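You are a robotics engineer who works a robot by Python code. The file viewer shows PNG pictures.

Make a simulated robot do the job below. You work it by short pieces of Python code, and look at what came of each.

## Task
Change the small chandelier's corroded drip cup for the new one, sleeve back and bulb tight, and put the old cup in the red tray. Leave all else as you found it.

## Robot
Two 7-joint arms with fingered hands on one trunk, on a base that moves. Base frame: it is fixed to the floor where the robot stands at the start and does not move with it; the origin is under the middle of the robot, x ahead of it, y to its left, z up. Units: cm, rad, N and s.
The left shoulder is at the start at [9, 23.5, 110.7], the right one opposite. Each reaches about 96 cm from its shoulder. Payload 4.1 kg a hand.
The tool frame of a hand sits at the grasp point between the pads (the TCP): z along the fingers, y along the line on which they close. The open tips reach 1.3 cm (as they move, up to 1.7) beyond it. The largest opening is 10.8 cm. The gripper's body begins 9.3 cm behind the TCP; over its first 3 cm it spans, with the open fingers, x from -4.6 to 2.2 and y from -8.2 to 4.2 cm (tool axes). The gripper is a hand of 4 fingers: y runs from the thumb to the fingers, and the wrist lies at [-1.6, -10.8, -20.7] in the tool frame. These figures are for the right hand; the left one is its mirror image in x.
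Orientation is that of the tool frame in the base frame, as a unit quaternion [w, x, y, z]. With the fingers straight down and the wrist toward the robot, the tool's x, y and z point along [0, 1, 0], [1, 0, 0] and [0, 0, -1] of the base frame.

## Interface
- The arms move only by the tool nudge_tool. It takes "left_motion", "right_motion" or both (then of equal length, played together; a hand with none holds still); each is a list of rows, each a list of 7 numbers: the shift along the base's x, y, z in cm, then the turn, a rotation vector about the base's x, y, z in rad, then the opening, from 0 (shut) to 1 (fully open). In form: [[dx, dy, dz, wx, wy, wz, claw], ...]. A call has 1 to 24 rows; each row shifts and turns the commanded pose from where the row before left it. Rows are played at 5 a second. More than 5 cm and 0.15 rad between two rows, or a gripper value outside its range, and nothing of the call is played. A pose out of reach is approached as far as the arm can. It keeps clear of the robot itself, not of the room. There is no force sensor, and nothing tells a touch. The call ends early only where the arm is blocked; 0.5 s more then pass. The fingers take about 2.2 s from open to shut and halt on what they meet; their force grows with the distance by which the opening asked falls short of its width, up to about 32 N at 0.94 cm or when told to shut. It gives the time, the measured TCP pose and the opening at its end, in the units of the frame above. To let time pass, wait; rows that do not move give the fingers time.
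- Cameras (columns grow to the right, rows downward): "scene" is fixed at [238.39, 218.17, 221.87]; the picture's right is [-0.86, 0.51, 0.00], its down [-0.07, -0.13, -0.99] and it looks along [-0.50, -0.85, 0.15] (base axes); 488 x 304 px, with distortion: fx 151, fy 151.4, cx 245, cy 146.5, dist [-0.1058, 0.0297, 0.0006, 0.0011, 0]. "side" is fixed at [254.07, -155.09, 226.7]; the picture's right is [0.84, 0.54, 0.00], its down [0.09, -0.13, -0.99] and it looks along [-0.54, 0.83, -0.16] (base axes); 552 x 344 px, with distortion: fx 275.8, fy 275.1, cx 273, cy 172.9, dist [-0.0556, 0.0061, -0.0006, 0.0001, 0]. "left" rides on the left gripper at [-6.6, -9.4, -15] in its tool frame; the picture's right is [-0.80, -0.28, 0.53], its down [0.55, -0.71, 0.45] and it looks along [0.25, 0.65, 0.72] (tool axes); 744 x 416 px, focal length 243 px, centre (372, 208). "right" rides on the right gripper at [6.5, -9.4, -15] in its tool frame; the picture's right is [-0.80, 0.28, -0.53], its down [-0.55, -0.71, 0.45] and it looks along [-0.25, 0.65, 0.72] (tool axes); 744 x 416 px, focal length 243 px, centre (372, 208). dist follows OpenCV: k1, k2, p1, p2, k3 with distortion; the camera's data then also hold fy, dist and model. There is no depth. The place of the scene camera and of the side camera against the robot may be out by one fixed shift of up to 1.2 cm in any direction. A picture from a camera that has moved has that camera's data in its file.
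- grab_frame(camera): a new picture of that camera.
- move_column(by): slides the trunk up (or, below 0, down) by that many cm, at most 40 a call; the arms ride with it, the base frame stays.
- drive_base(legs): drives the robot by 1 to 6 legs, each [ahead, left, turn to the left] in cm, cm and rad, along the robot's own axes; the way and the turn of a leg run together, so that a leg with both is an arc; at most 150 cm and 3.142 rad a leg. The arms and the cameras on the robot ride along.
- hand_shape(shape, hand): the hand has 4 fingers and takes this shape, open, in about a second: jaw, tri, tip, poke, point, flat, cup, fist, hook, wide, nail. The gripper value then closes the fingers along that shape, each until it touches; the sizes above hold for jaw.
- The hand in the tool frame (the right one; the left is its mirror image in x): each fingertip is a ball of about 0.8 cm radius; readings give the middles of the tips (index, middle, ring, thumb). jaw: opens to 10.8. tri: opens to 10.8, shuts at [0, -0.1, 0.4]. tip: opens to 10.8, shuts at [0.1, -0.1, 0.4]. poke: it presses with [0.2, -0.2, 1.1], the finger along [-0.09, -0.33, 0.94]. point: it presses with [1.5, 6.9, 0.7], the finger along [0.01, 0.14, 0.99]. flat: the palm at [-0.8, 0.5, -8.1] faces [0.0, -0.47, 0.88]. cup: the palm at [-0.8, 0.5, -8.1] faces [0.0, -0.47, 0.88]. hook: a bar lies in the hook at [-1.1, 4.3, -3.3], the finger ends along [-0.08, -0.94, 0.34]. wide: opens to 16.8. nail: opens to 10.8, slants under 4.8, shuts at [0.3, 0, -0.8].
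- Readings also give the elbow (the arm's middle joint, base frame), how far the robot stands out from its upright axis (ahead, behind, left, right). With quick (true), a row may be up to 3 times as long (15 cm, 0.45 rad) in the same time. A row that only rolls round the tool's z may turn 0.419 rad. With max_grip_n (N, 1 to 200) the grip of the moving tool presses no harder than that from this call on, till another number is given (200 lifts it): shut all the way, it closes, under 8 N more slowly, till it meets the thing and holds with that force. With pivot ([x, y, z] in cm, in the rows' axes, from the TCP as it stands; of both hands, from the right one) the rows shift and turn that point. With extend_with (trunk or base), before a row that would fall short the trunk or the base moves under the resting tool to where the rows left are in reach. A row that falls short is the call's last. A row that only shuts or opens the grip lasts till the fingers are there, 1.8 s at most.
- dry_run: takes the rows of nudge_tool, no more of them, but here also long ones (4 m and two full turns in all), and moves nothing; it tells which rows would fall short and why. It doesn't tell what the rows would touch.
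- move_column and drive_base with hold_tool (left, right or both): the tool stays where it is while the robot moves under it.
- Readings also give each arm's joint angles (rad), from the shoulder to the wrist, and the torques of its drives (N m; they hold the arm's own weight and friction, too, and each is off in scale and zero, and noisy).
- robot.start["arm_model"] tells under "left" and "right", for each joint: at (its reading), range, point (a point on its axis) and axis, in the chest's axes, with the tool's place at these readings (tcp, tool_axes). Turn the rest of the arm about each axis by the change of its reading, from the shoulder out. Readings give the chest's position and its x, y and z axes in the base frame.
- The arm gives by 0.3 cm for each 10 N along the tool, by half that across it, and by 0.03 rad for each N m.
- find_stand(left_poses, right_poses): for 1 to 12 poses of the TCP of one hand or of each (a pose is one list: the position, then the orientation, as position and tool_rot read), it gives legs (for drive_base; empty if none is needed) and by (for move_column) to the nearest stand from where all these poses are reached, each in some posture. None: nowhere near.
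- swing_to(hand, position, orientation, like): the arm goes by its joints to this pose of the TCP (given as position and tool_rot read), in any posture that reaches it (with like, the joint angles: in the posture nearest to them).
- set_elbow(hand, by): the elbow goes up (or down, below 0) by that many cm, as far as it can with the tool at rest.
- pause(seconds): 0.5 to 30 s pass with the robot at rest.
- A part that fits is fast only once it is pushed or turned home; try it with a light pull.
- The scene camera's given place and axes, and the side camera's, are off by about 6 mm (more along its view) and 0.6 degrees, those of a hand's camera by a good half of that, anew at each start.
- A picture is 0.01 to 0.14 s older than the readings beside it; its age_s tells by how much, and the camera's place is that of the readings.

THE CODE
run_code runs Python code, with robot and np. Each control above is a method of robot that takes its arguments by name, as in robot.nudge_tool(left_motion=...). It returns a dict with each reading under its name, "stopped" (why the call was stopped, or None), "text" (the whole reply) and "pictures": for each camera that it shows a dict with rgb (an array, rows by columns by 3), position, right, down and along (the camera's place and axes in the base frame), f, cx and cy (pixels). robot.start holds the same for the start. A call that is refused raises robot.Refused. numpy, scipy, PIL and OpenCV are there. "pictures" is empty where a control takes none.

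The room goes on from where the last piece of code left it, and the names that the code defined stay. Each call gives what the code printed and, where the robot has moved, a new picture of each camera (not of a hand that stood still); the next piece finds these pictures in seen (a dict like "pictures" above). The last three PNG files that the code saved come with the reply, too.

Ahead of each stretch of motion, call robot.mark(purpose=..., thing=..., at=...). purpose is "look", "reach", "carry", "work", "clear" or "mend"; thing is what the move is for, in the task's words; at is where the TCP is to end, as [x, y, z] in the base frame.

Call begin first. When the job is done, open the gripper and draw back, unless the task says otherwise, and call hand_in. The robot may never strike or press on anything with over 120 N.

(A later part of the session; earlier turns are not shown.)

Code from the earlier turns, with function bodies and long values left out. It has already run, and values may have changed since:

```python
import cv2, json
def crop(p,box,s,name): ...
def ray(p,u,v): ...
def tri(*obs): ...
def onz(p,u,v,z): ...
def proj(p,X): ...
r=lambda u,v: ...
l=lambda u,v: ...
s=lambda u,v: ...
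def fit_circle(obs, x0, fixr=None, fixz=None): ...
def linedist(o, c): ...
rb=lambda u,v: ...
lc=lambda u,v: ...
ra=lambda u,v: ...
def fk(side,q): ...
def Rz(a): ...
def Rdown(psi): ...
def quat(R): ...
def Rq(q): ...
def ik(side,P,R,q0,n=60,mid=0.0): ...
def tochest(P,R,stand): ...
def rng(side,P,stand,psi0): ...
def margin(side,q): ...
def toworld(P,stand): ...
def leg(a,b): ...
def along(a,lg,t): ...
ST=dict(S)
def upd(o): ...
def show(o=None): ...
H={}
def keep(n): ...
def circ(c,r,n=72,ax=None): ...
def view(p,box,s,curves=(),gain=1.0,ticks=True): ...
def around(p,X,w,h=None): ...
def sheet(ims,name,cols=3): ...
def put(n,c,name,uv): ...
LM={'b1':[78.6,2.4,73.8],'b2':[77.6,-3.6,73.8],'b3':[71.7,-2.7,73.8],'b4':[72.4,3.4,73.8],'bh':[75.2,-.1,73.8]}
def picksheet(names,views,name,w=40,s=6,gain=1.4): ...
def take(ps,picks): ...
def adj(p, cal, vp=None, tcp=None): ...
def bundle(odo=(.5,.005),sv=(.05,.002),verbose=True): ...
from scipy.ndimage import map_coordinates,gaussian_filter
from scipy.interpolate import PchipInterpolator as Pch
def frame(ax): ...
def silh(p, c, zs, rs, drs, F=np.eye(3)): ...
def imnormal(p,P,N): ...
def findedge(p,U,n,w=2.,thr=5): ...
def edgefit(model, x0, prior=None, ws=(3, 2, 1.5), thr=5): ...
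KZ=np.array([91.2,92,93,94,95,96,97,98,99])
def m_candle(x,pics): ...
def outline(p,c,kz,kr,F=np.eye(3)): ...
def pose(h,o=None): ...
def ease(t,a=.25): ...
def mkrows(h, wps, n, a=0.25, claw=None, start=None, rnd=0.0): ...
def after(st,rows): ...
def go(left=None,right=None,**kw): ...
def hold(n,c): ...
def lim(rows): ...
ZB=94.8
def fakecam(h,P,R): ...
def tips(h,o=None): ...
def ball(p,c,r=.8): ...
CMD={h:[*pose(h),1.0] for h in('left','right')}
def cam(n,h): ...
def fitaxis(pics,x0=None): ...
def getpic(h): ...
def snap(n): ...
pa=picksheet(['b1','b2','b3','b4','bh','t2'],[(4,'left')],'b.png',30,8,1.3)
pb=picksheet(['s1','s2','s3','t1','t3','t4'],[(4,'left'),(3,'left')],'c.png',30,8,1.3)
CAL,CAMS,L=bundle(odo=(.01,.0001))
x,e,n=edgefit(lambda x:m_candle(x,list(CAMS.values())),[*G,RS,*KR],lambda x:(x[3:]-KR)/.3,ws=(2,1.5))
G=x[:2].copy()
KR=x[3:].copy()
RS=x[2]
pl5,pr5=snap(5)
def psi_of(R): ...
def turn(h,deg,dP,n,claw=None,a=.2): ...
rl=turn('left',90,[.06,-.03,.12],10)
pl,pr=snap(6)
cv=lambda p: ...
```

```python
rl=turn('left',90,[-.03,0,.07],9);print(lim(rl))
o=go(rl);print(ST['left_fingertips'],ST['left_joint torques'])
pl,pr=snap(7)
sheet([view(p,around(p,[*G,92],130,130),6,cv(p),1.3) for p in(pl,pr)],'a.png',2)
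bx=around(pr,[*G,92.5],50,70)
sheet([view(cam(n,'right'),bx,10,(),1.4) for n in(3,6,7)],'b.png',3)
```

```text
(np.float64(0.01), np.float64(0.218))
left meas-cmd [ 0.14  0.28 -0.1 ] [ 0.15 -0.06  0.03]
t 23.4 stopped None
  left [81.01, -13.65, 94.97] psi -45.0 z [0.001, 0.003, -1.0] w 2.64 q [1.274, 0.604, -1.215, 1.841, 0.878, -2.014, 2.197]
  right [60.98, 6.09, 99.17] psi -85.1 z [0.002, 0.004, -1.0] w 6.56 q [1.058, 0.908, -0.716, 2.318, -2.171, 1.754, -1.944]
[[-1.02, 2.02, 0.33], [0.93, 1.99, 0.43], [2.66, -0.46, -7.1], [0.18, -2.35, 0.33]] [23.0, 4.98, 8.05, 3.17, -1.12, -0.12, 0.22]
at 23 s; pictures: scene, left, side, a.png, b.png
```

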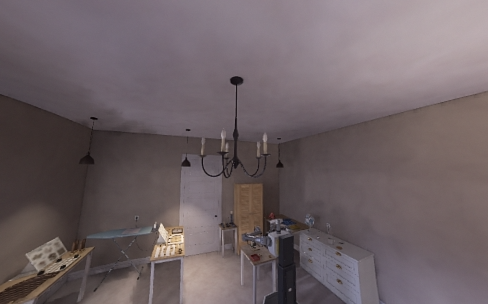

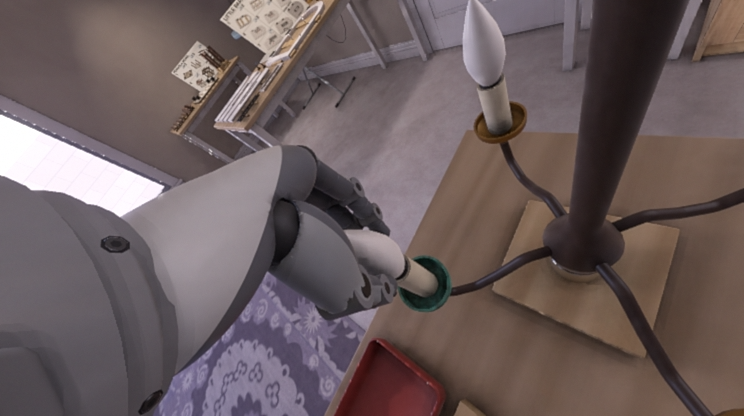

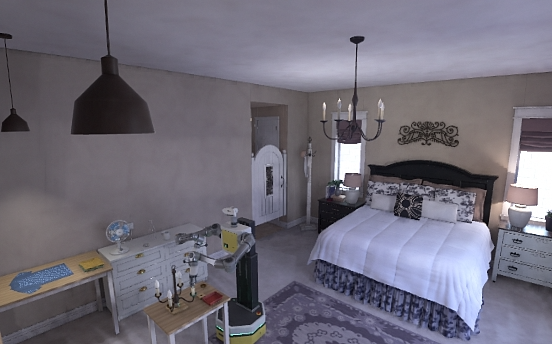

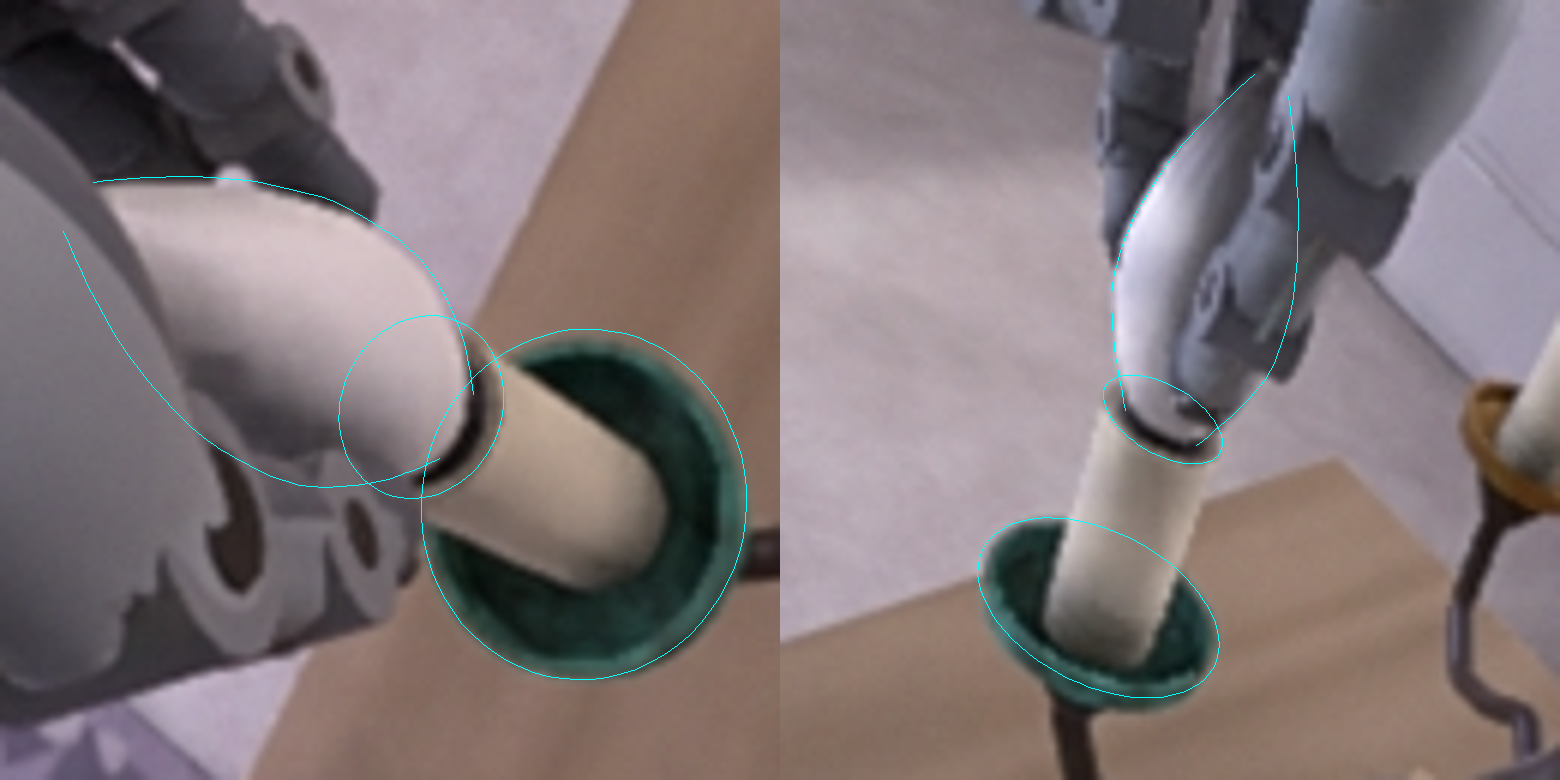

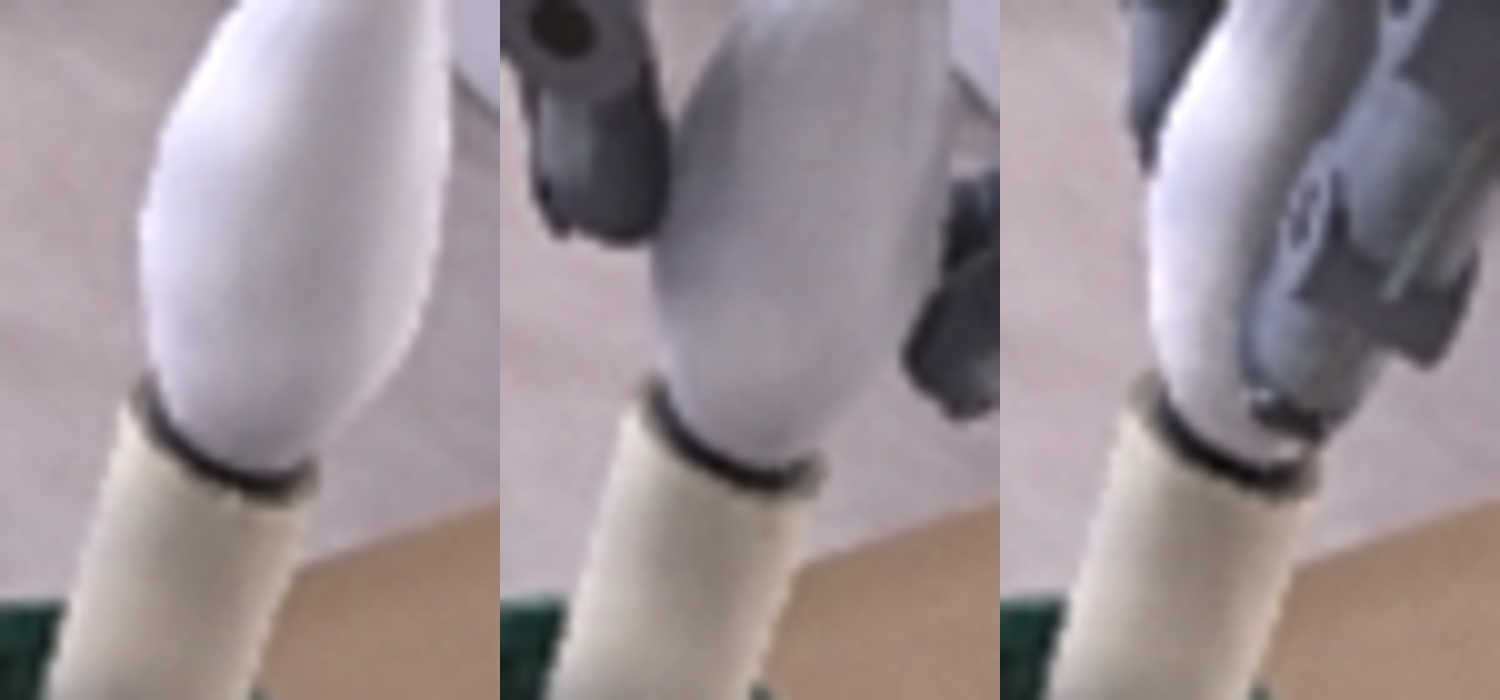

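```python
def gapprof(p,c=None,r=1.0,az=(-25,0,25)):
    c=G if c is None else c;w=np.array(p['position'][:2])-c;a0=np.arctan2(w[1],w[0]);zs=np.arange(90.4,93.6,.1);g=p['rgb'].astype(float).mean(2);out=0
    for a in np.radians(az)+a0:
        U=proj(p,np.stack([c[0]+r*np.cos(a)+0*zs,c[1]+r*np.sin(a)+0*zs,zs],1));out=out+map_coordinates(g,[U[:,1]-.5,U[:,0]-.5],order=1)/len(az)
    return np.round(out).astype(int)
for n in(3,6,7):print(n,gapprof(cam(n,'right'),az=(-40,-25,-10)))
robot.mark(purpose='work',thing='bulb: unscrew',at=[*map(float,G),ZB+.3])
rows=hold(1,.47)+turn('left',-183,[0,0,-.03],13,claw=.47);print(lim(rows))
o=go(rows);print(ST['left_fingertips'])
pl,pr=snap(8);print(gapprof(pr,az=(-40,-25,-10)))
sheet([view(p,around(p,[*G,92],130,130),6,cv(p),1.3) for p in(pl,pr)],'a.png',2)
```

```text
3 [109 109 109 111 111 103  87  64  43  37  51  76  98 109 114 116 117 119 121 123 125 126 127 127 126 125 125 125 125 125 125 124]
6 [104 104 105 106 106  99  86  64  41  31  38  59  81  96 102 103 103 104 105 106 107 108 109 109 109 108 108 108 107 107 106 105]
7 [104 104 105 106 107 102  88  67  45  31  27  43  68  94 107 112 112 112 112 113 114 114 114 111 108 106 104 102 102 101 100  99]
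(np.float64(0.0), np.float64(0.307))
left meas-cmd [ 0.08  0.34 -0.16] [ 0.25 -0.02 -0.06]
t 27.7 stopped None
  left [80.95, -13.59, 94.88] psi 131.9 z [0.0, 0.004, -1.0] w 5.09 q [1.368, 0.648, -1.11, 1.211, 2.101, -1.6, -1.487]
  right [60.92, 6.11, 99.19] psi -85.1 z [0.002, 0.004, -1.0] w 6.56 q [1.044, 0.908, -0.726, 2.321, -2.189, 1.744, -1.946]
[[-1.02, 3.29, 0.39], [0.88, 3.29, 0.39], [2.7, -0.82, -5.96], [0.27, -3.39, 0.21]]
[115 115 116 118 120 118 109  88  66  53  53  60  67  74  80  85  86  87  86  86  85  82  82  80  77  76  75  70  64  60  63  70]
at 28 s; pictures: scene, left, side, a.png
```

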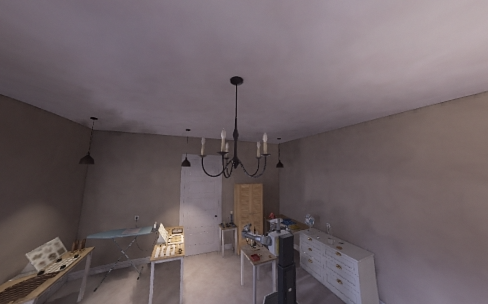

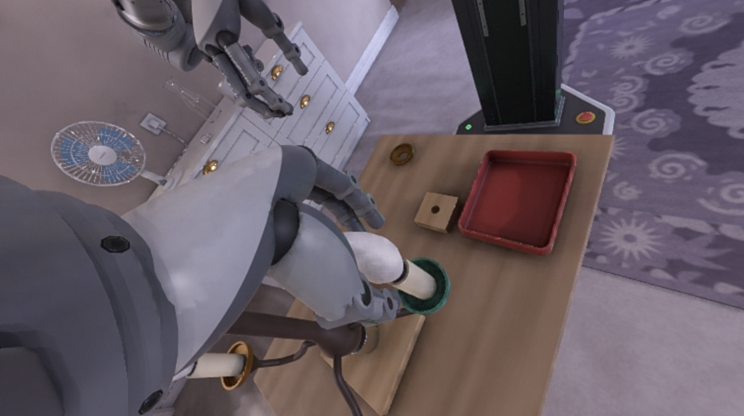

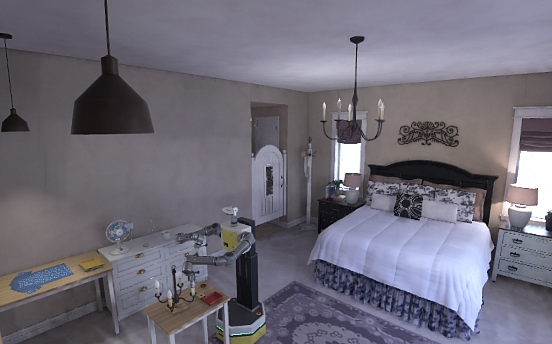

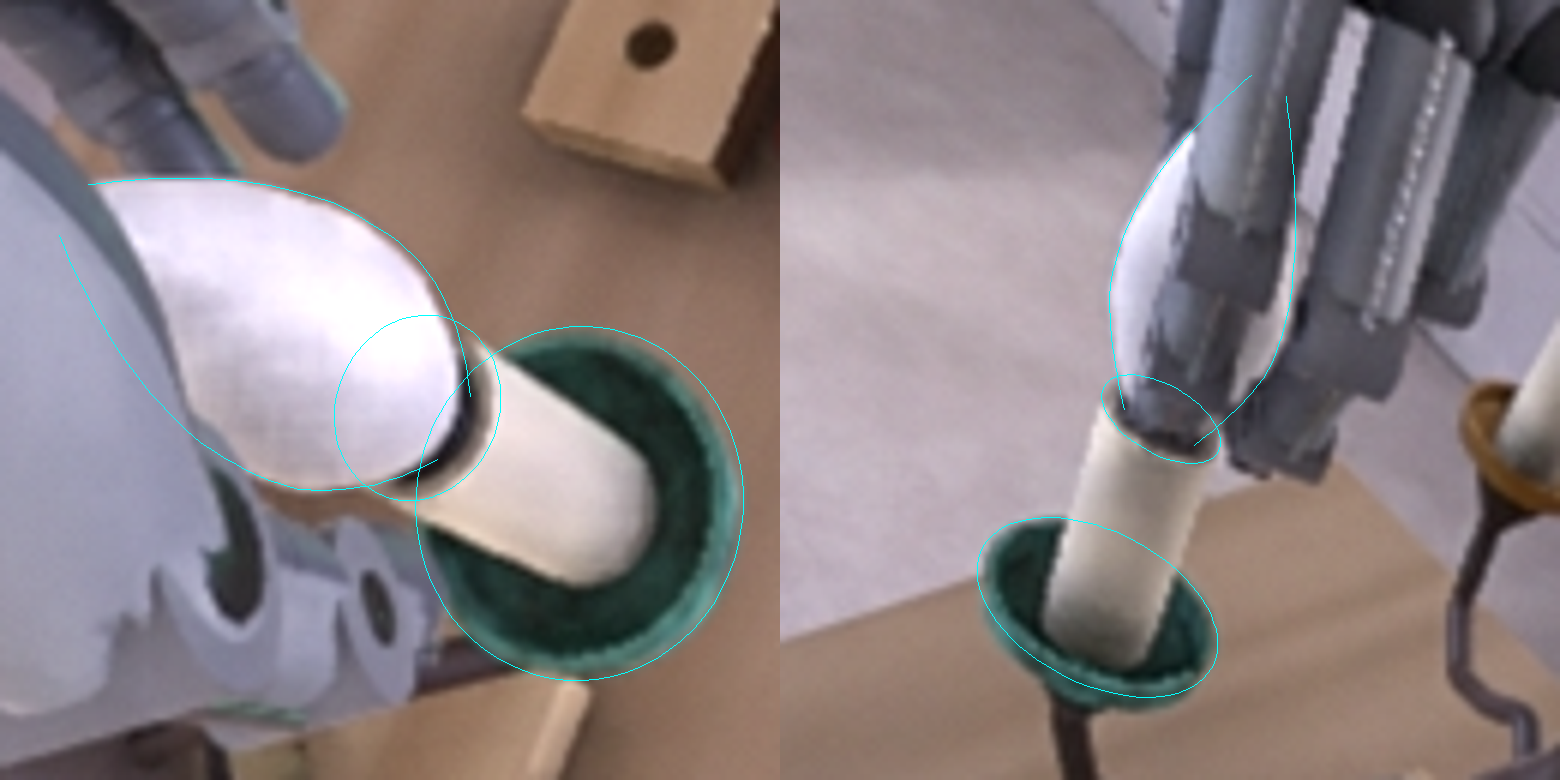

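```python
def rebase(h):
    CMD[h][0]=pose(h)[0]
rebase('left')
GL=np.array([80.92,-13.83])
d=np.array([*GL,94.92])-CMD['left'][0]
rows=[[*map(float,d),0,0,0,.42]]+hold(1,0)+turn('left',176,[0,0,.14],16,claw=0)+[[0,0,.1,0,0,0,0.],[0,0,.1,0,0,0,0.]];print(lim(rows))
o=go(rows);print(ST['left_fingertips'],ST['left_joint torques'])
pl,pr=snap(9);print(gapprof(pr,az=(-40,-25,-10)))
sheet([view(p,around(p,[*G,92],130,130),6,cv(p),1.3) for p in(pl,pr)],'a.png',2)
```

```text
(np.float64(0.25), np.float64(0.24))
left meas-cmd [ 0.21  0.03 -0.15] [ 0.15 -0.07  0.07]
t 33.4 stopped None
  left [81.13, -13.8, 95.11] psi -51.9 z [0.001, 0.003, -1.0] w 2.79 q [1.401, 0.688, -1.428, 1.89, 0.96, -1.792, 2.211]
  right [60.97, 6.11, 99.19] psi -85.1 z [0.002, 0.004, -1.0] w 6.55 q [1.031, 0.906, -0.735, 2.32, -2.204, 1.735, -1.948]
[[-1.04, 2.03, 0.5], [1.06, 1.96, 0.33], [2.72, -0.42, -7.14], [0.07, -2.34, 0.31]] [25.32, 5.72, 10.66, 1.12, -2.7, 0.49, 0.54]
[103 102 103 105 106 101  88  69  48  34  31  46  69  88  98 106 108 109 109 110 110 105  99  96  97  96  91  88  88  92  95  98]
at 33 s; pictures: scene, left, side, a.png
```

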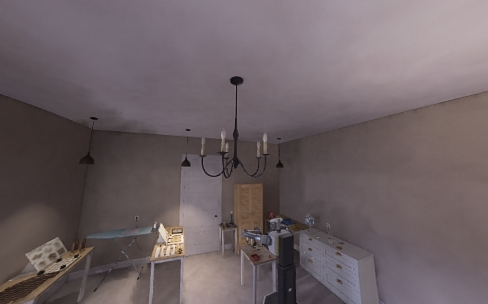

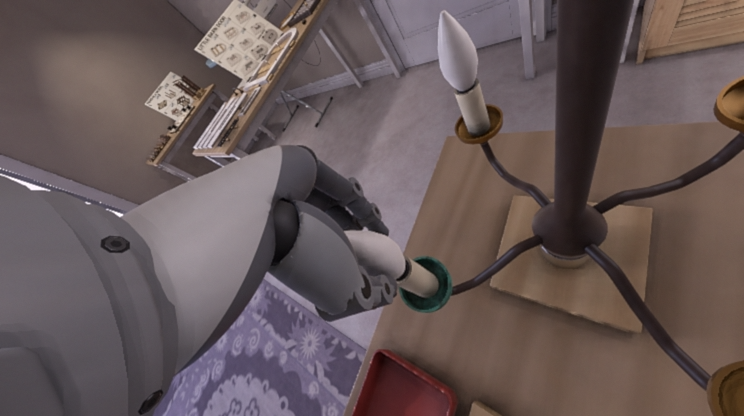

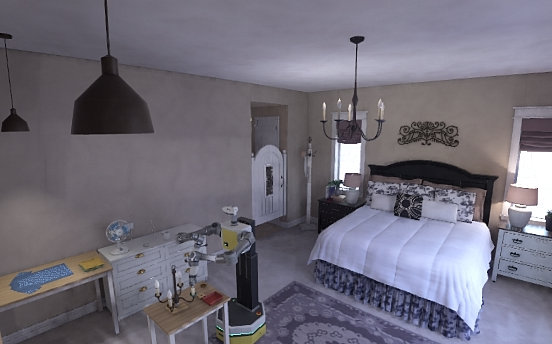

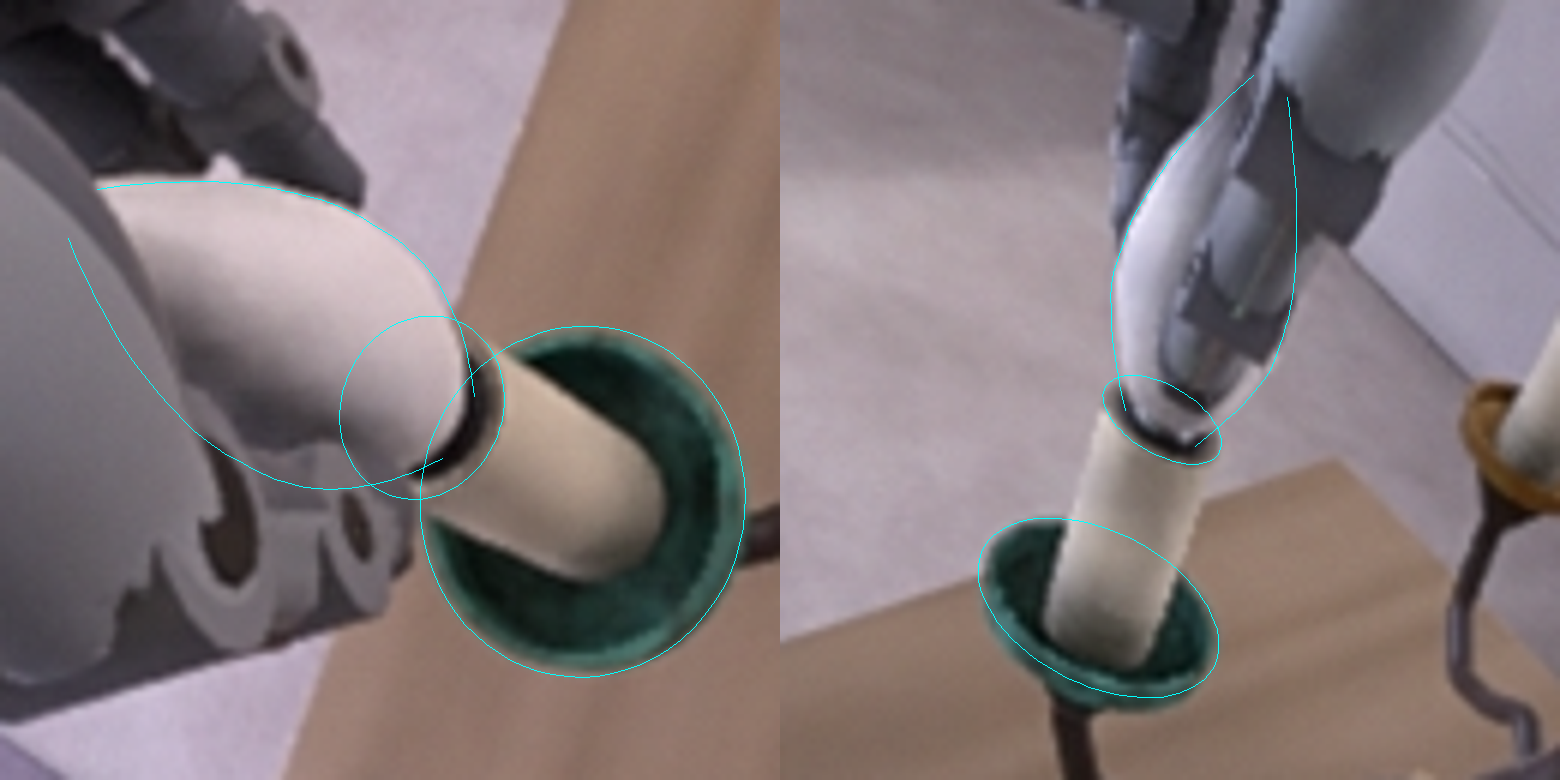

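```python
def m_bulb(p,c,F=np.eye(3),zs=np.arange(91.9,98.9,.15)):
    f=Pch(KZ-94.4,KR);z=zs-94.4;return (p,*silh(p,c,z,f(z),f(z,1),F))
def m_ring(p,c,r,F=np.eye(3),n=60):
    t=np.linspace(0,2*np.pi,n,endpoint=False);D=np.stack([np.cos(t),np.sin(t),0*t],1)@F.T;T=np.stack([-np.sin(t),np.cos(t),0*t],1)@F.T
    P=np.array(c)+r*D;N=np.cross(P-np.array(p['position']),T);N/=np.linalg.norm(N,axis=1)[:,None];N*=np.sign(np.sum(N*D,1))[:,None]
    return p,P,N,np.ones(n,bool)
from scipy.ndimage import shift as ndshift
def align(a,b,box):
    A=a['rgb'][box[1]:box[3],box[0]:box[2]].astype(np.float32).mean(2);B=b['rgb'][box[1]:box[3],box[0]:box[2]].astype(np.float32).mean(2)
    W=np.eye(2,3,dtype=np.float32);cc,W=cv2.findTransformECC(A,B,W,cv2.MOTION_TRANSLATION,(3,100,1e-5),None,1);return W[:,2],cc
p3=cam(3,'right');bx=around(p3,[*G,85.5],50,40)
ims=[]
for n in(3,6,7,8,9):
    p=cam(n,'right');sh,cc=align(p3,p,bx);q=dict(p3);q['rgb']=np.stack([ndshift(p['rgb'][...,c].astype(float),(-sh[1],-sh[0]),order=3) for c in range(3)],-1)
    def mdl(x):
        p_,P,N,ok=m_bulb(q,[*G,94.4+x[0]]);U=proj(q,P);ax=proj(q,np.c_[np.tile(G,(len(P),1)),P[:,2]]);return [(p_,P,N,ok&(U[:,0]<ax[:,0]))]
    print(n,sh,edgefit(mdl,[0.1],ws=(2,1.5)))
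    ims.append(view(q,around(p3,[*G,94.5],44,80),7,outline(q,[*G,0],KZ,KR),1.4))
sheet(ims,'a.png',5)
```

```text
3 [0. 0.] (array([-0.08]), np.float64(0.12791912939467628), 47)
6 [ 0.38 -0.19] (array([-0.04]), np.float64(0.7678776906787553), 37)
7 [ 0.23 -0.27] (array([0.12]), np.float64(0.16837087802930728), 46)
8 [ 0.03 -0.35] (array([0.11]), np.float64(0.14193817891872273), 41)
9 [ 0.23 -0.28] (array([0.25]), np.float64(0.24071921174553465), 46)
at 33 s; pictures: a.png
```

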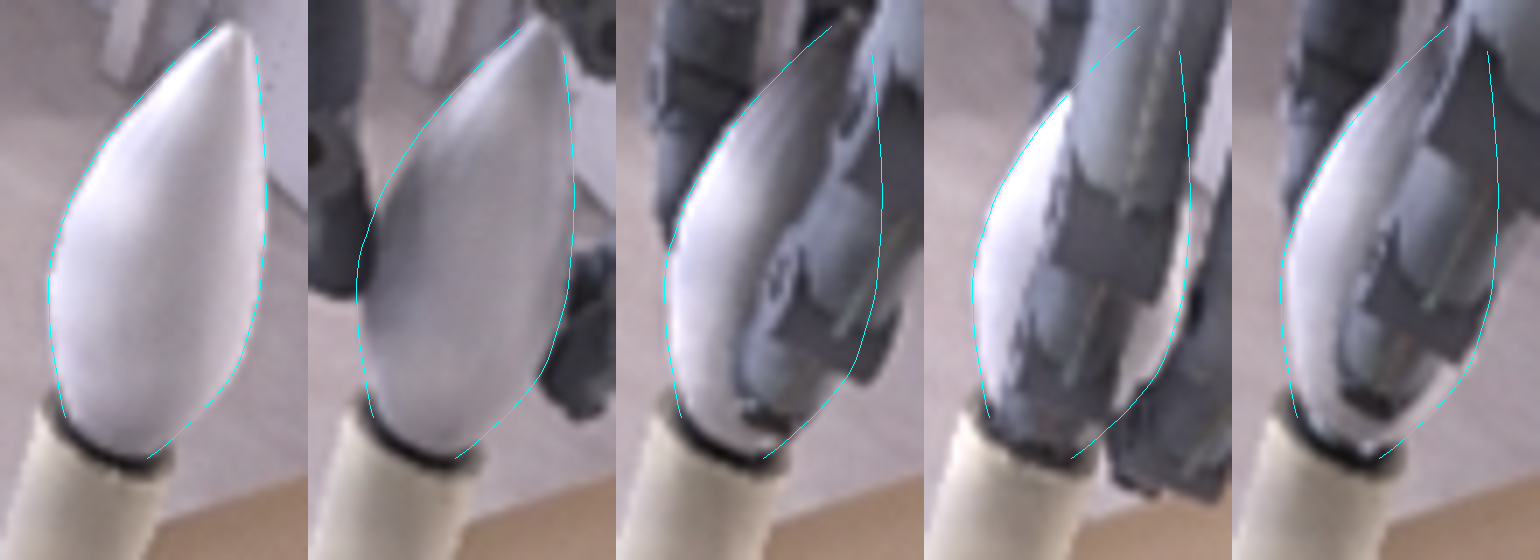

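```python
def rise(n):
    p=cam(n,'right');sh,cc=align(p3,p,around(p3,[*G,85.5],50,40));q=dict(p3);q['rgb']=np.stack([ndshift(p['rgb'][...,c].astype(float),(-sh[1],-sh[0]),order=3) for c in range(3)],-1)
    def mdl(x):
        p_,P,N,ok=m_bulb(q,[*G,94.4+x[0]]);U=proj(q,P);ax=proj(q,np.c_[np.tile(G,(len(P),1)),P[:,2]]);return [(p_,P,N,ok&(U[:,0]<ax[:,0]))]
    return sh,sorted([edgefit(mdl,[z],ws=(2,1.5)) for z in(0,.3,.6,.9)],key=lambda a:a[1]/a[2])[0],q
rebase('left')
d=np.array([*GL,95.1])-CMD['left'][0];d[2]=-.05
o=go(hold(1,.47)+turn('left',-176,d,13,claw=.47));print(ST['left_joint torques'])
pl,pr=snap(10);print(rise(10)[:2])
rebase('left');d=np.array([*GL,95.08])-CMD['left'][0];print(d)
rows=([[*map(float,d),0,0,0,.42]] if np.linalg.norm(d)>.13 else [])+hold(1,0)+turn('left',176,[-.08,0,.16],16,claw=0)+[[0,0,.1,0,0,0,0.],[0,0,.1,0,0,0,0.]]
o=go(rows);print(ST['left_fingertips'],ST['left_joint torques'])
pl,pr=snap(11);print(rise(11)[:2])
sheet([view(p,around(p,[*G,92],130,130),6,cv(p),1.3) for p in(pl,pr)],'a.png',2)
```

```text
left meas-cmd [-0.34 -0.14  0.14] [0.13 0.3  0.09]
t 37.7 stopped None
  left [80.58, -13.97, 95.2] psi 132.1 z [-0.005, 0.002, -1.0] w 5.14 q [1.419, 0.651, -1.211, 1.183, 2.176, -1.55, -1.532]
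  right [60.93, 6.1, 99.18] psi -85.1 z [0.002, 0.004, -1.0] w 6.55 q [1.03, 0.906, -0.731, 2.323, -2.204, 1.738, -1.946]
[25.88, 7.42, 7.5, 0.67, 0.15, -0.22, 0.19]
(array([ 0.03, -0.37], dtype=float32), (array([0.27]), np.float64(0.21442915067627752), 45))
[ 0.34  0.14 -0.12]
left meas-cmd [ 0.21  0.09 -0.14] [ 0.29 -0.14  0.17]
t 43.0 stopped None
  left [81.05, -13.74, 95.3] psi -51.8 z [0.002, 0.005, -1.0] w 2.67 q [1.456, 0.698, -1.484, 1.897, 1.004, -1.756, 2.244]
  right [60.97, 6.09, 99.2] psi -85.1 z [0.002, 0.004, -1.0] w 6.55 q [1.033, 0.906, -0.731, 2.323, -2.203, 1.738, -1.946]
[[-0.99, 2.0, 0.42], [0.92, 2.18, 0.39], [2.76, -0.37, -7.18], [0.06, -2.35, 0.21]] [25.6, 6.72, 10.2, 0.72, -2.11, -0.79, 0.22]
(array([-0.32, -0.23], dtype=float32), (array([0.4]), np.float64(0.12833606152864738), 46))
at 43 s; pictures: scene, side, a.png
```

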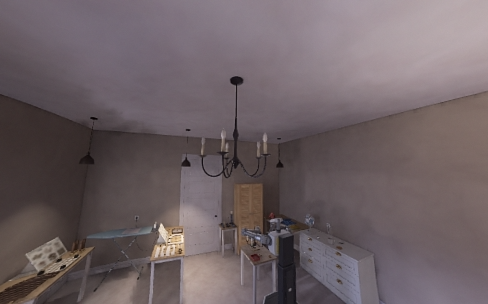

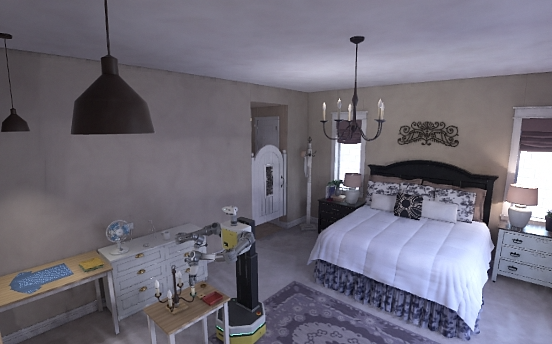

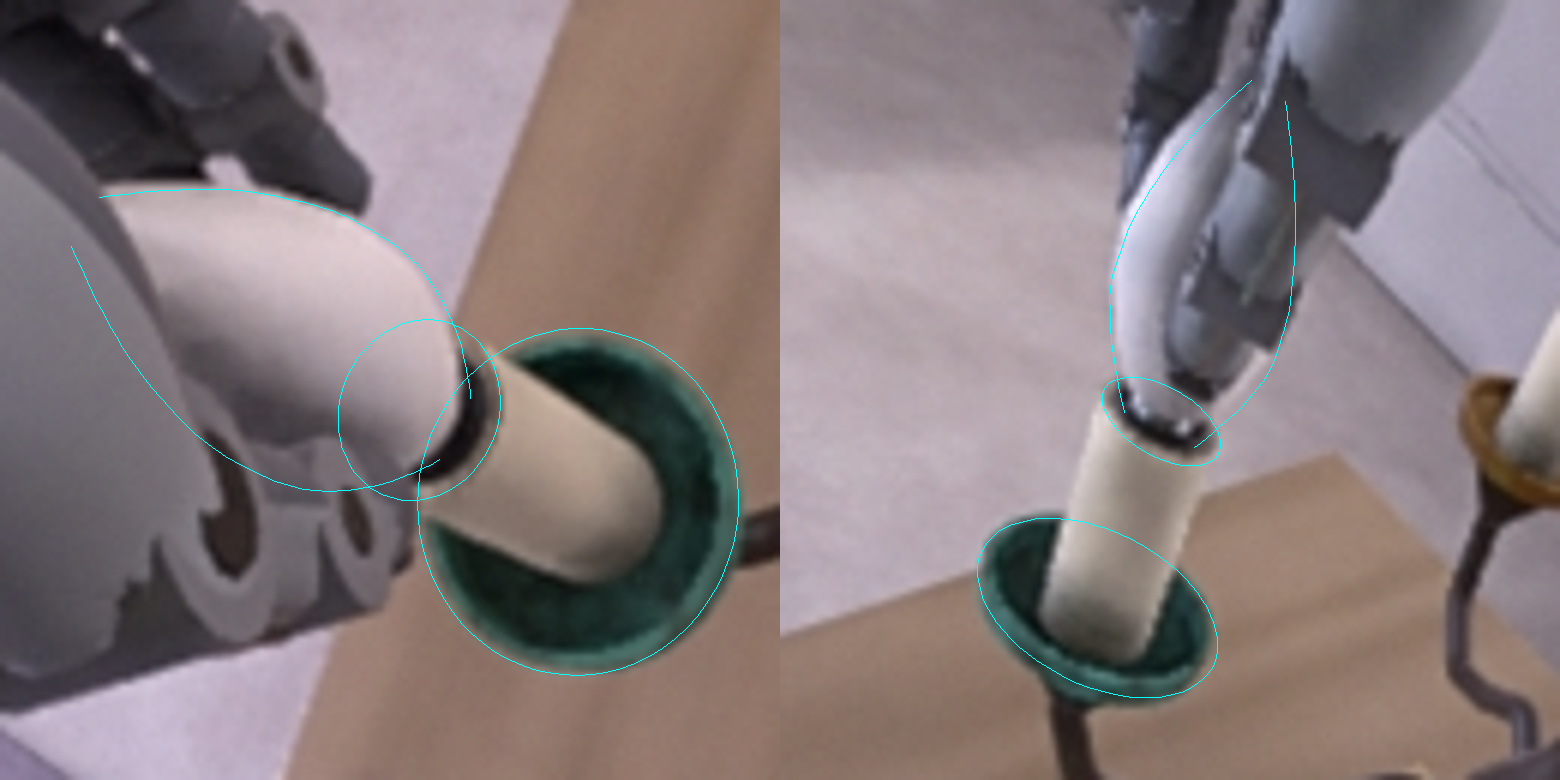

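```python
CMD['left'][0]=np.array([81.01,-13.75,95.45])
d=np.array([GL[0]+.04,GL[1],95.25])-CMD['left'][0]
o=go(hold(1,.47)+turn('left',-176,d,13,claw=.47));print(ST['left_joint torques'])
pl,pr=snap(12);print(rise(12)[:2])
rows=hold(1,0)+turn('left',176,[-.1,0,.16],16,claw=0)+[[0,0,.1,0,0,0,0.],[0,0,.1,0,0,0,0.]]
o=go(rows);print(ST['left_fingertips'],ST['left_joint torques'])
pl,pr=snap(13);print(rise(13)[:2])
sheet([view(p,around(p,[*G,92],130,130),6,cv(p),1.3) for p in(pl,pr)],'a.png',2)
```

```text
left meas-cmd [-0.01 -0.11  0.05] [0.07 0.15 0.09]
t 47.3 stopped None
  left [80.95, -13.94, 95.3] psi 132.1 z [-0.003, 0.001, -1.0] w 4.99 q [1.407, 0.654, -1.201, 1.192, 2.164, -1.548, -1.529]
  right [60.94, 6.27, 99.1] psi -85.1 z [0.002, 0.004, -1.0] w 6.55 q [1.021, 0.906, -0.74, 2.325, -2.218, 1.73, -1.946]
[25.87, 8.3, 7.35, -0.08, 0.14, -0.18, 0.21]
(array([ 0.15, -0.26], dtype=float32), (array([0.35]), np.float64(0.1541676615104326), 42))
left meas-cmd [ 0.29 -0.03 -0.11] [-0.18 -0.18  0.07]
t 52.6 stopped None
  left [81.15, -13.86, 95.5] psi -51.9 z [0.003, -0.003, -1.0] w 2.73 q [1.431, 0.693, -1.471, 1.892, 0.976, -1.763, 2.236]
  right [60.99, 6.28, 99.11] psi -85.1 z [0.002, 0.004, -1.0] w 6.55 q [1.021, 0.906, -0.74, 2.321, -2.217, 1.73, -1.948]
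[[-0.86, 2.01, 0.4], [0.94, 1.9, 0.5], [2.67, -0.35, -7.06], [0.12, -2.42, 0.31]] [26.52, 5.6, 10.54, -0.02, -2.94, 0.73, 0.6]
(array([ 0.4 , -0.19], dtype=float32), (array([0.5]), np.float64(0.27266595479178196), 45))
at 53 s; pictures: scene, side, a.png
```

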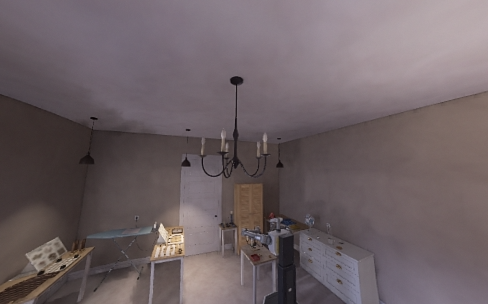

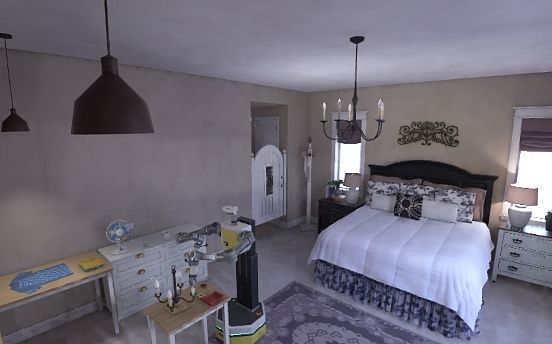

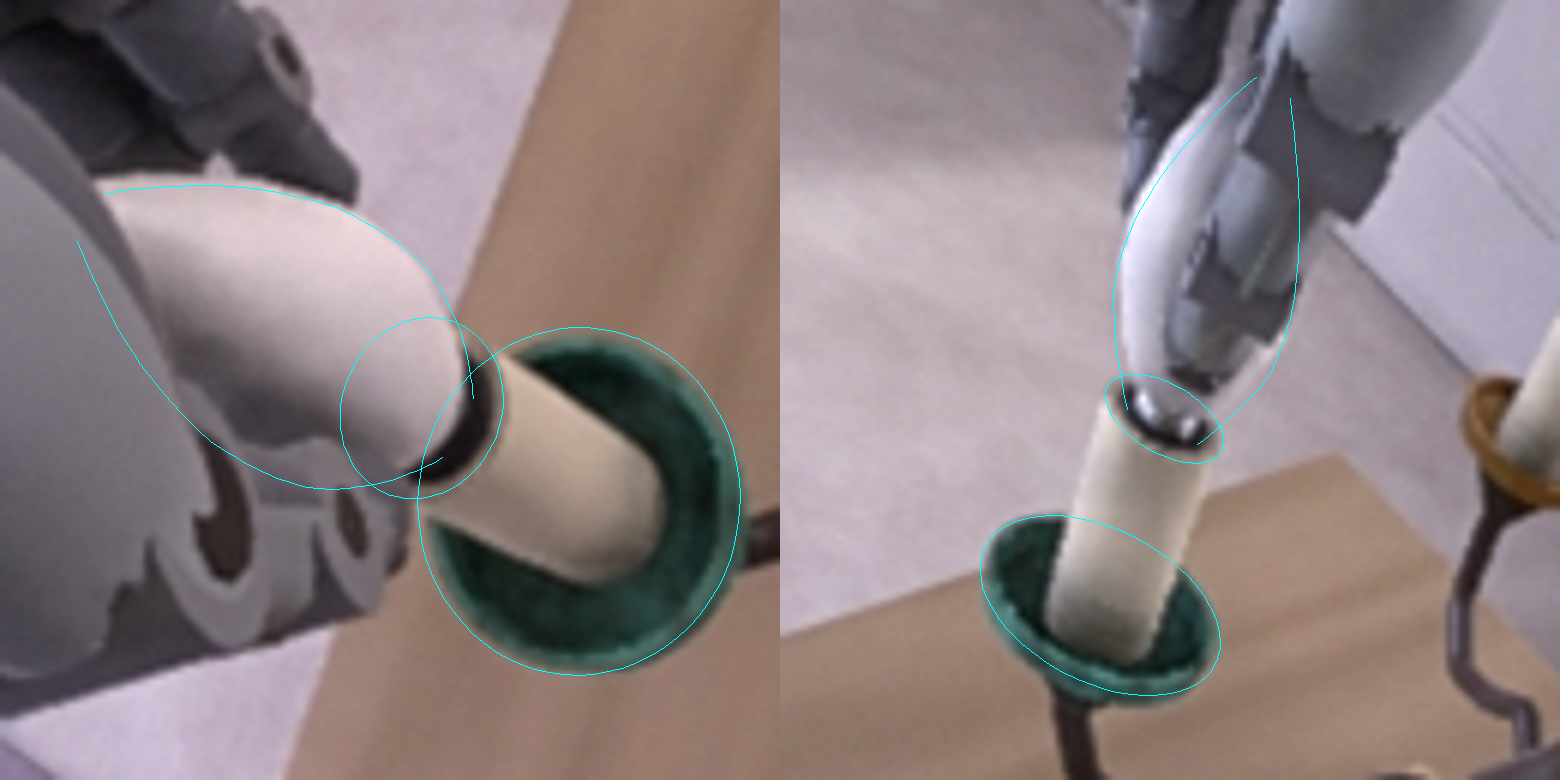

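```python
d=np.array([GL[0]+.02,GL[1]+.04,95.36])-CMD['left'][0]
o=go(hold(1,.47)+turn('left',-176,d,13,claw=.47));print(ST['left_joint torques'])
pl,pr=snap(14);print(rise(14)[:2])
rows=hold(1,0)+turn('left',176,[-.18,0,.15],16,claw=0)+[[0,0,.1,0,0,0,0.],[0,0,.1,0,0,0,0.]]
o=go(rows);print(ST['left_fingertips'],ST['left_joint torques'])
pl,pr=snap(15);print(rise(15)[:2])
sheet([view(p,around(p,[*G,92],130,130),6,cv(p),1.3) for p in(pl,pr)],'a.png',2)
```

```text
left meas-cmd [-0.15 -0.17  0.11] [ 0.2   0.44 -0.06]
t 56.8 stopped None
  left [80.79, -13.96, 95.47] psi 131.9 z [-0.008, 0.003, -1.0] w 5.14 q [1.395, 0.649, -1.194, 1.189, 2.155, -1.548, -1.536]
  right [60.92, 6.26, 99.09] psi -85.1 z [0.002, 0.004, -1.0] w 6.55 q [1.009, 0.904, -0.75, 2.325, -2.236, 1.721, -1.946]
[26.21, 8.06, 7.46, 0.97, 0.11, -0.12, 0.27]
(array([-0.05, -0.38], dtype=float32), (array([0.5]), np.float64(0.13988356920460546), 43))
left meas-cmd [ 0.37  0.01 -0.09] [ 0.37 -0.36  0.17]
t 61.9 stopped None
  left [81.13, -13.78, 95.62] psi -51.8 z [0.006, 0.006, -1.0] w 2.8 q [1.408, 0.684, -1.447, 1.883, 0.962, -1.782, 2.218]
  right [61.05, 6.2, 99.35] psi -85.1 z [0.002, 0.004, -1.0] w 6.55 q [1.014, 0.906, -0.749, 2.323, -2.229, 1.721, -1.948]
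[[-0.93, 2.02, 0.43], [0.82, 1.94, 0.37], [2.73, -0.52, -7.06], [0.11, -2.37, 0.31]] [25.14, 4.86, 10.64, 1.02, -2.38, 0.81, 0.54]
(array([ 0.35, -0.13], dtype=float32), (array([0.59]), np.float64(0.31444466147079997), 43))
at 62 s; pictures: scene, side, a.png
```

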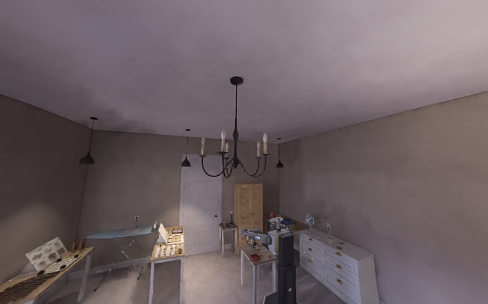

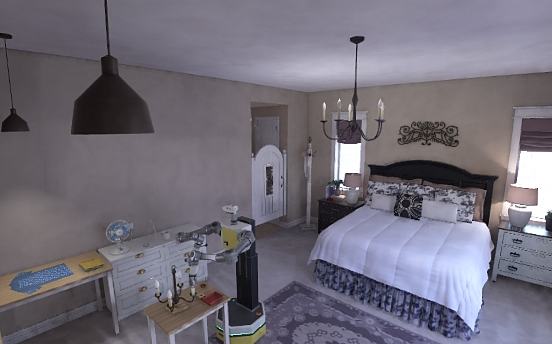

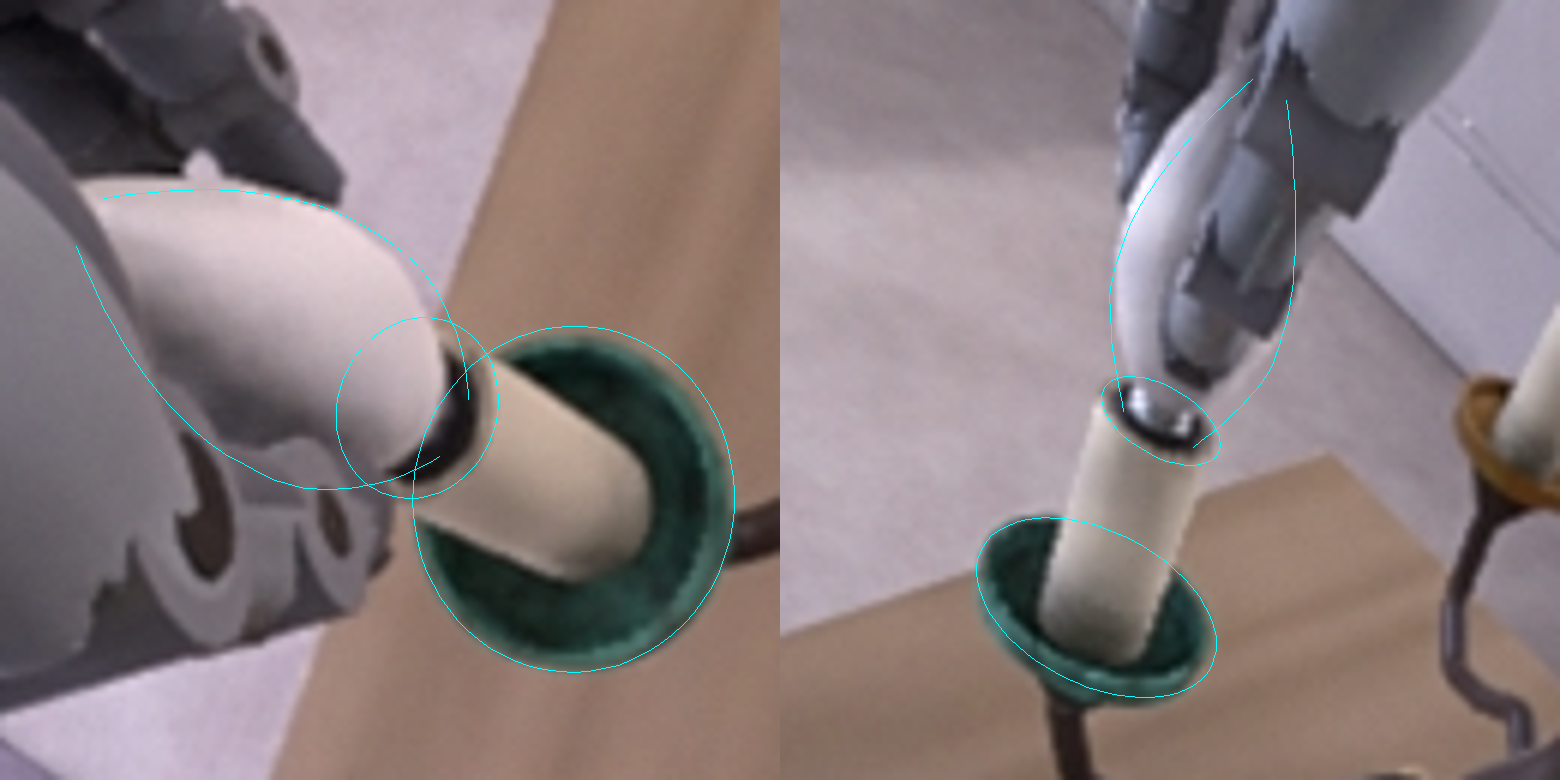

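```python
o=go([[.1,0,.15,0,0,0,0.],[.1,0,.15,0,0,0,0.]]);print(ST['left_fingertips'],ST['left_joint torques'])
pl,pr=snap(16);print(rise(16)[:2])
sheet([view(rise(n)[2],around(p3,[*G,94],50,80),8,outline(p3,[*G,0],KZ,KR),1.4) for n in(13,15,16)],'a.png',3)
```

```text
left meas-cmd [ 0.11 -0.07 -0.33] [ 0.37 -0.36  0.17]
t 62.8 stopped None
  left [81.07, -13.86, 95.68] psi -51.8 z [0.006, 0.006, -1.0] w 2.78 q [1.408, 0.688, -1.445, 1.888, 0.963, -1.784, 2.218]
  right [61.07, 6.2, 99.2] psi -85.1 z [0.002, 0.004, -1.0] w 6.55 q [1.014, 0.906, -0.749, 2.325, -2.229, 1.723, -1.946]
[[-0.93, 2.02, 0.43], [0.82, 1.94, 0.37], [2.73, -0.52, -7.06], [0.11, -2.37, 0.31]] [27.45, 6.44, 11.36, 0.58, -2.97, -0.39, 0.46]
(array([-0.08, -0.29], dtype=float32), (array([0.64]), np.float64(0.10212117405327592), 45))
at 63 s; pictures: scene, side, a.png
```

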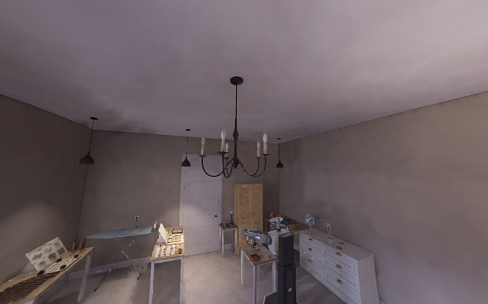

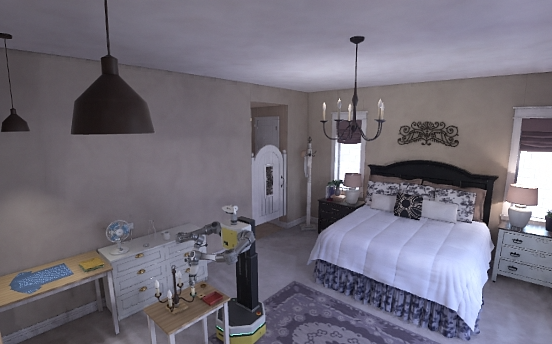

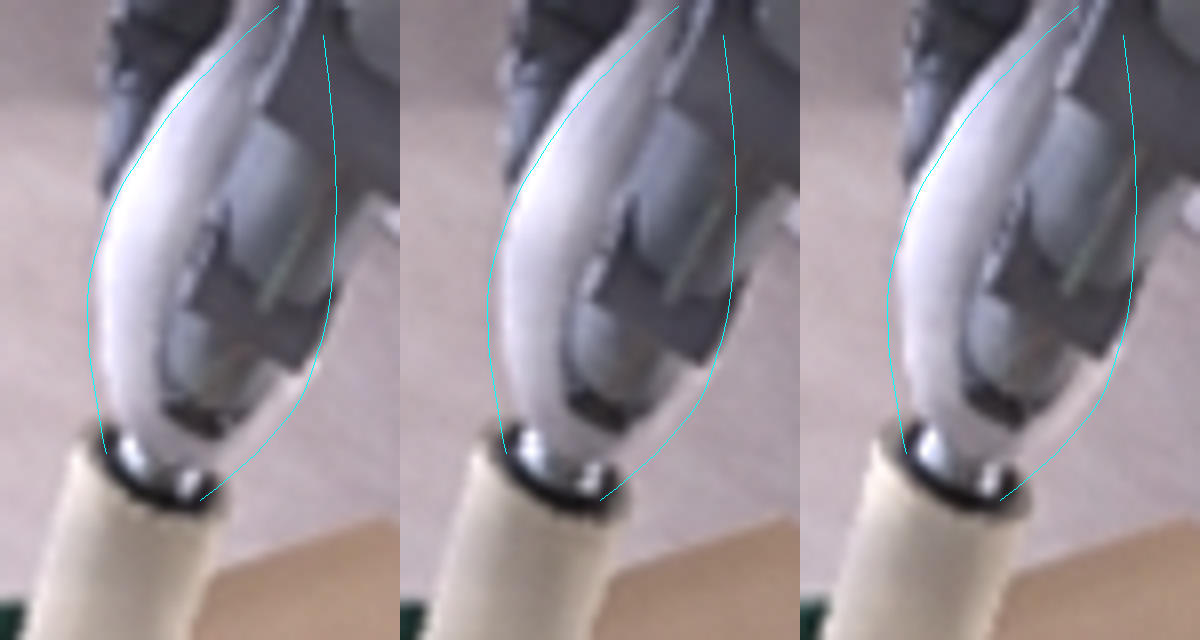

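```python
d=np.array([81.05,-13.76,95.52])-CMD['left'][0]
o=go(hold(1,.47)+turn('left',-176,d,13,claw=.47));print(ST['left_joint torques'])
pl,pr=snap(17);print(rise(17)[:2])
rows=hold(1,0)+turn('left',176,[-.1,-.03,.17],16,claw=0)+[[0,0,.17,0,0,0,0.],[0,0,.17,0,0,0,0.]]
o=go(rows);print(ST['left_fingertips'],ST['left_joint torques'])
pl,pr=snap(18);print(rise(18)[:2])
sheet([view(p,around(p,[*G,92],130,130),6,cv(p),1.3) for p in(pl,pr)],'a.png',2)
```

```text
left meas-cmd [ 0.04 -0.23  0.14] [0.21 0.08 0.09]
t 67.0 stopped None
  left [81.09, -13.99, 95.66] psi 132.1 z [-0.001, 0.004, -1.0] w 5.08 q [1.398, 0.651, -1.196, 1.189, 2.155, -1.552, -1.531]
  right [61.05, 6.23, 99.22] psi -85.1 z [0.002, 0.004, -1.0] w 6.55 q [1.011, 0.904, -0.75, 2.325, -2.234, 1.721, -1.946]
[26.12, 7.57, 7.26, 0.9, 0.01, -0.23, 0.22]
(array([-0.15, -0.28], dtype=float32), (array([0.59]), np.float64(0.09717240239600632), 43))
left meas-cmd [ 0.08  0.02 -0.23] [-0.11 -0.04  0.43]
t 72.3 stopped None
  left [81.03, -13.77, 95.8] psi -51.6 z [0.001, -0.002, -1.0] w 2.81 q [1.426, 0.689, -1.473, 1.89, 0.972, -1.763, 2.243]
  right [61.06, 6.22, 99.21] psi -85.1 z [0.002, 0.004, -1.0] w 6.55 q [1.009, 0.904, -0.75, 2.323, -2.236, 1.719, -1.948]
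[[-0.94, 1.98, 0.38], [0.98, 1.86, 0.44], [2.72, -0.42, -7.11], [0.04, -2.37, 0.34]] [26.69, 7.63, 11.42, -0.66, -2.96, -0.4, 0.47]
(array([-0.01, -0.27], dtype=float32), (array([0.76]), np.float64(0.19420045591427973), 45))
at 72 s; pictures: scene, side, a.png
```

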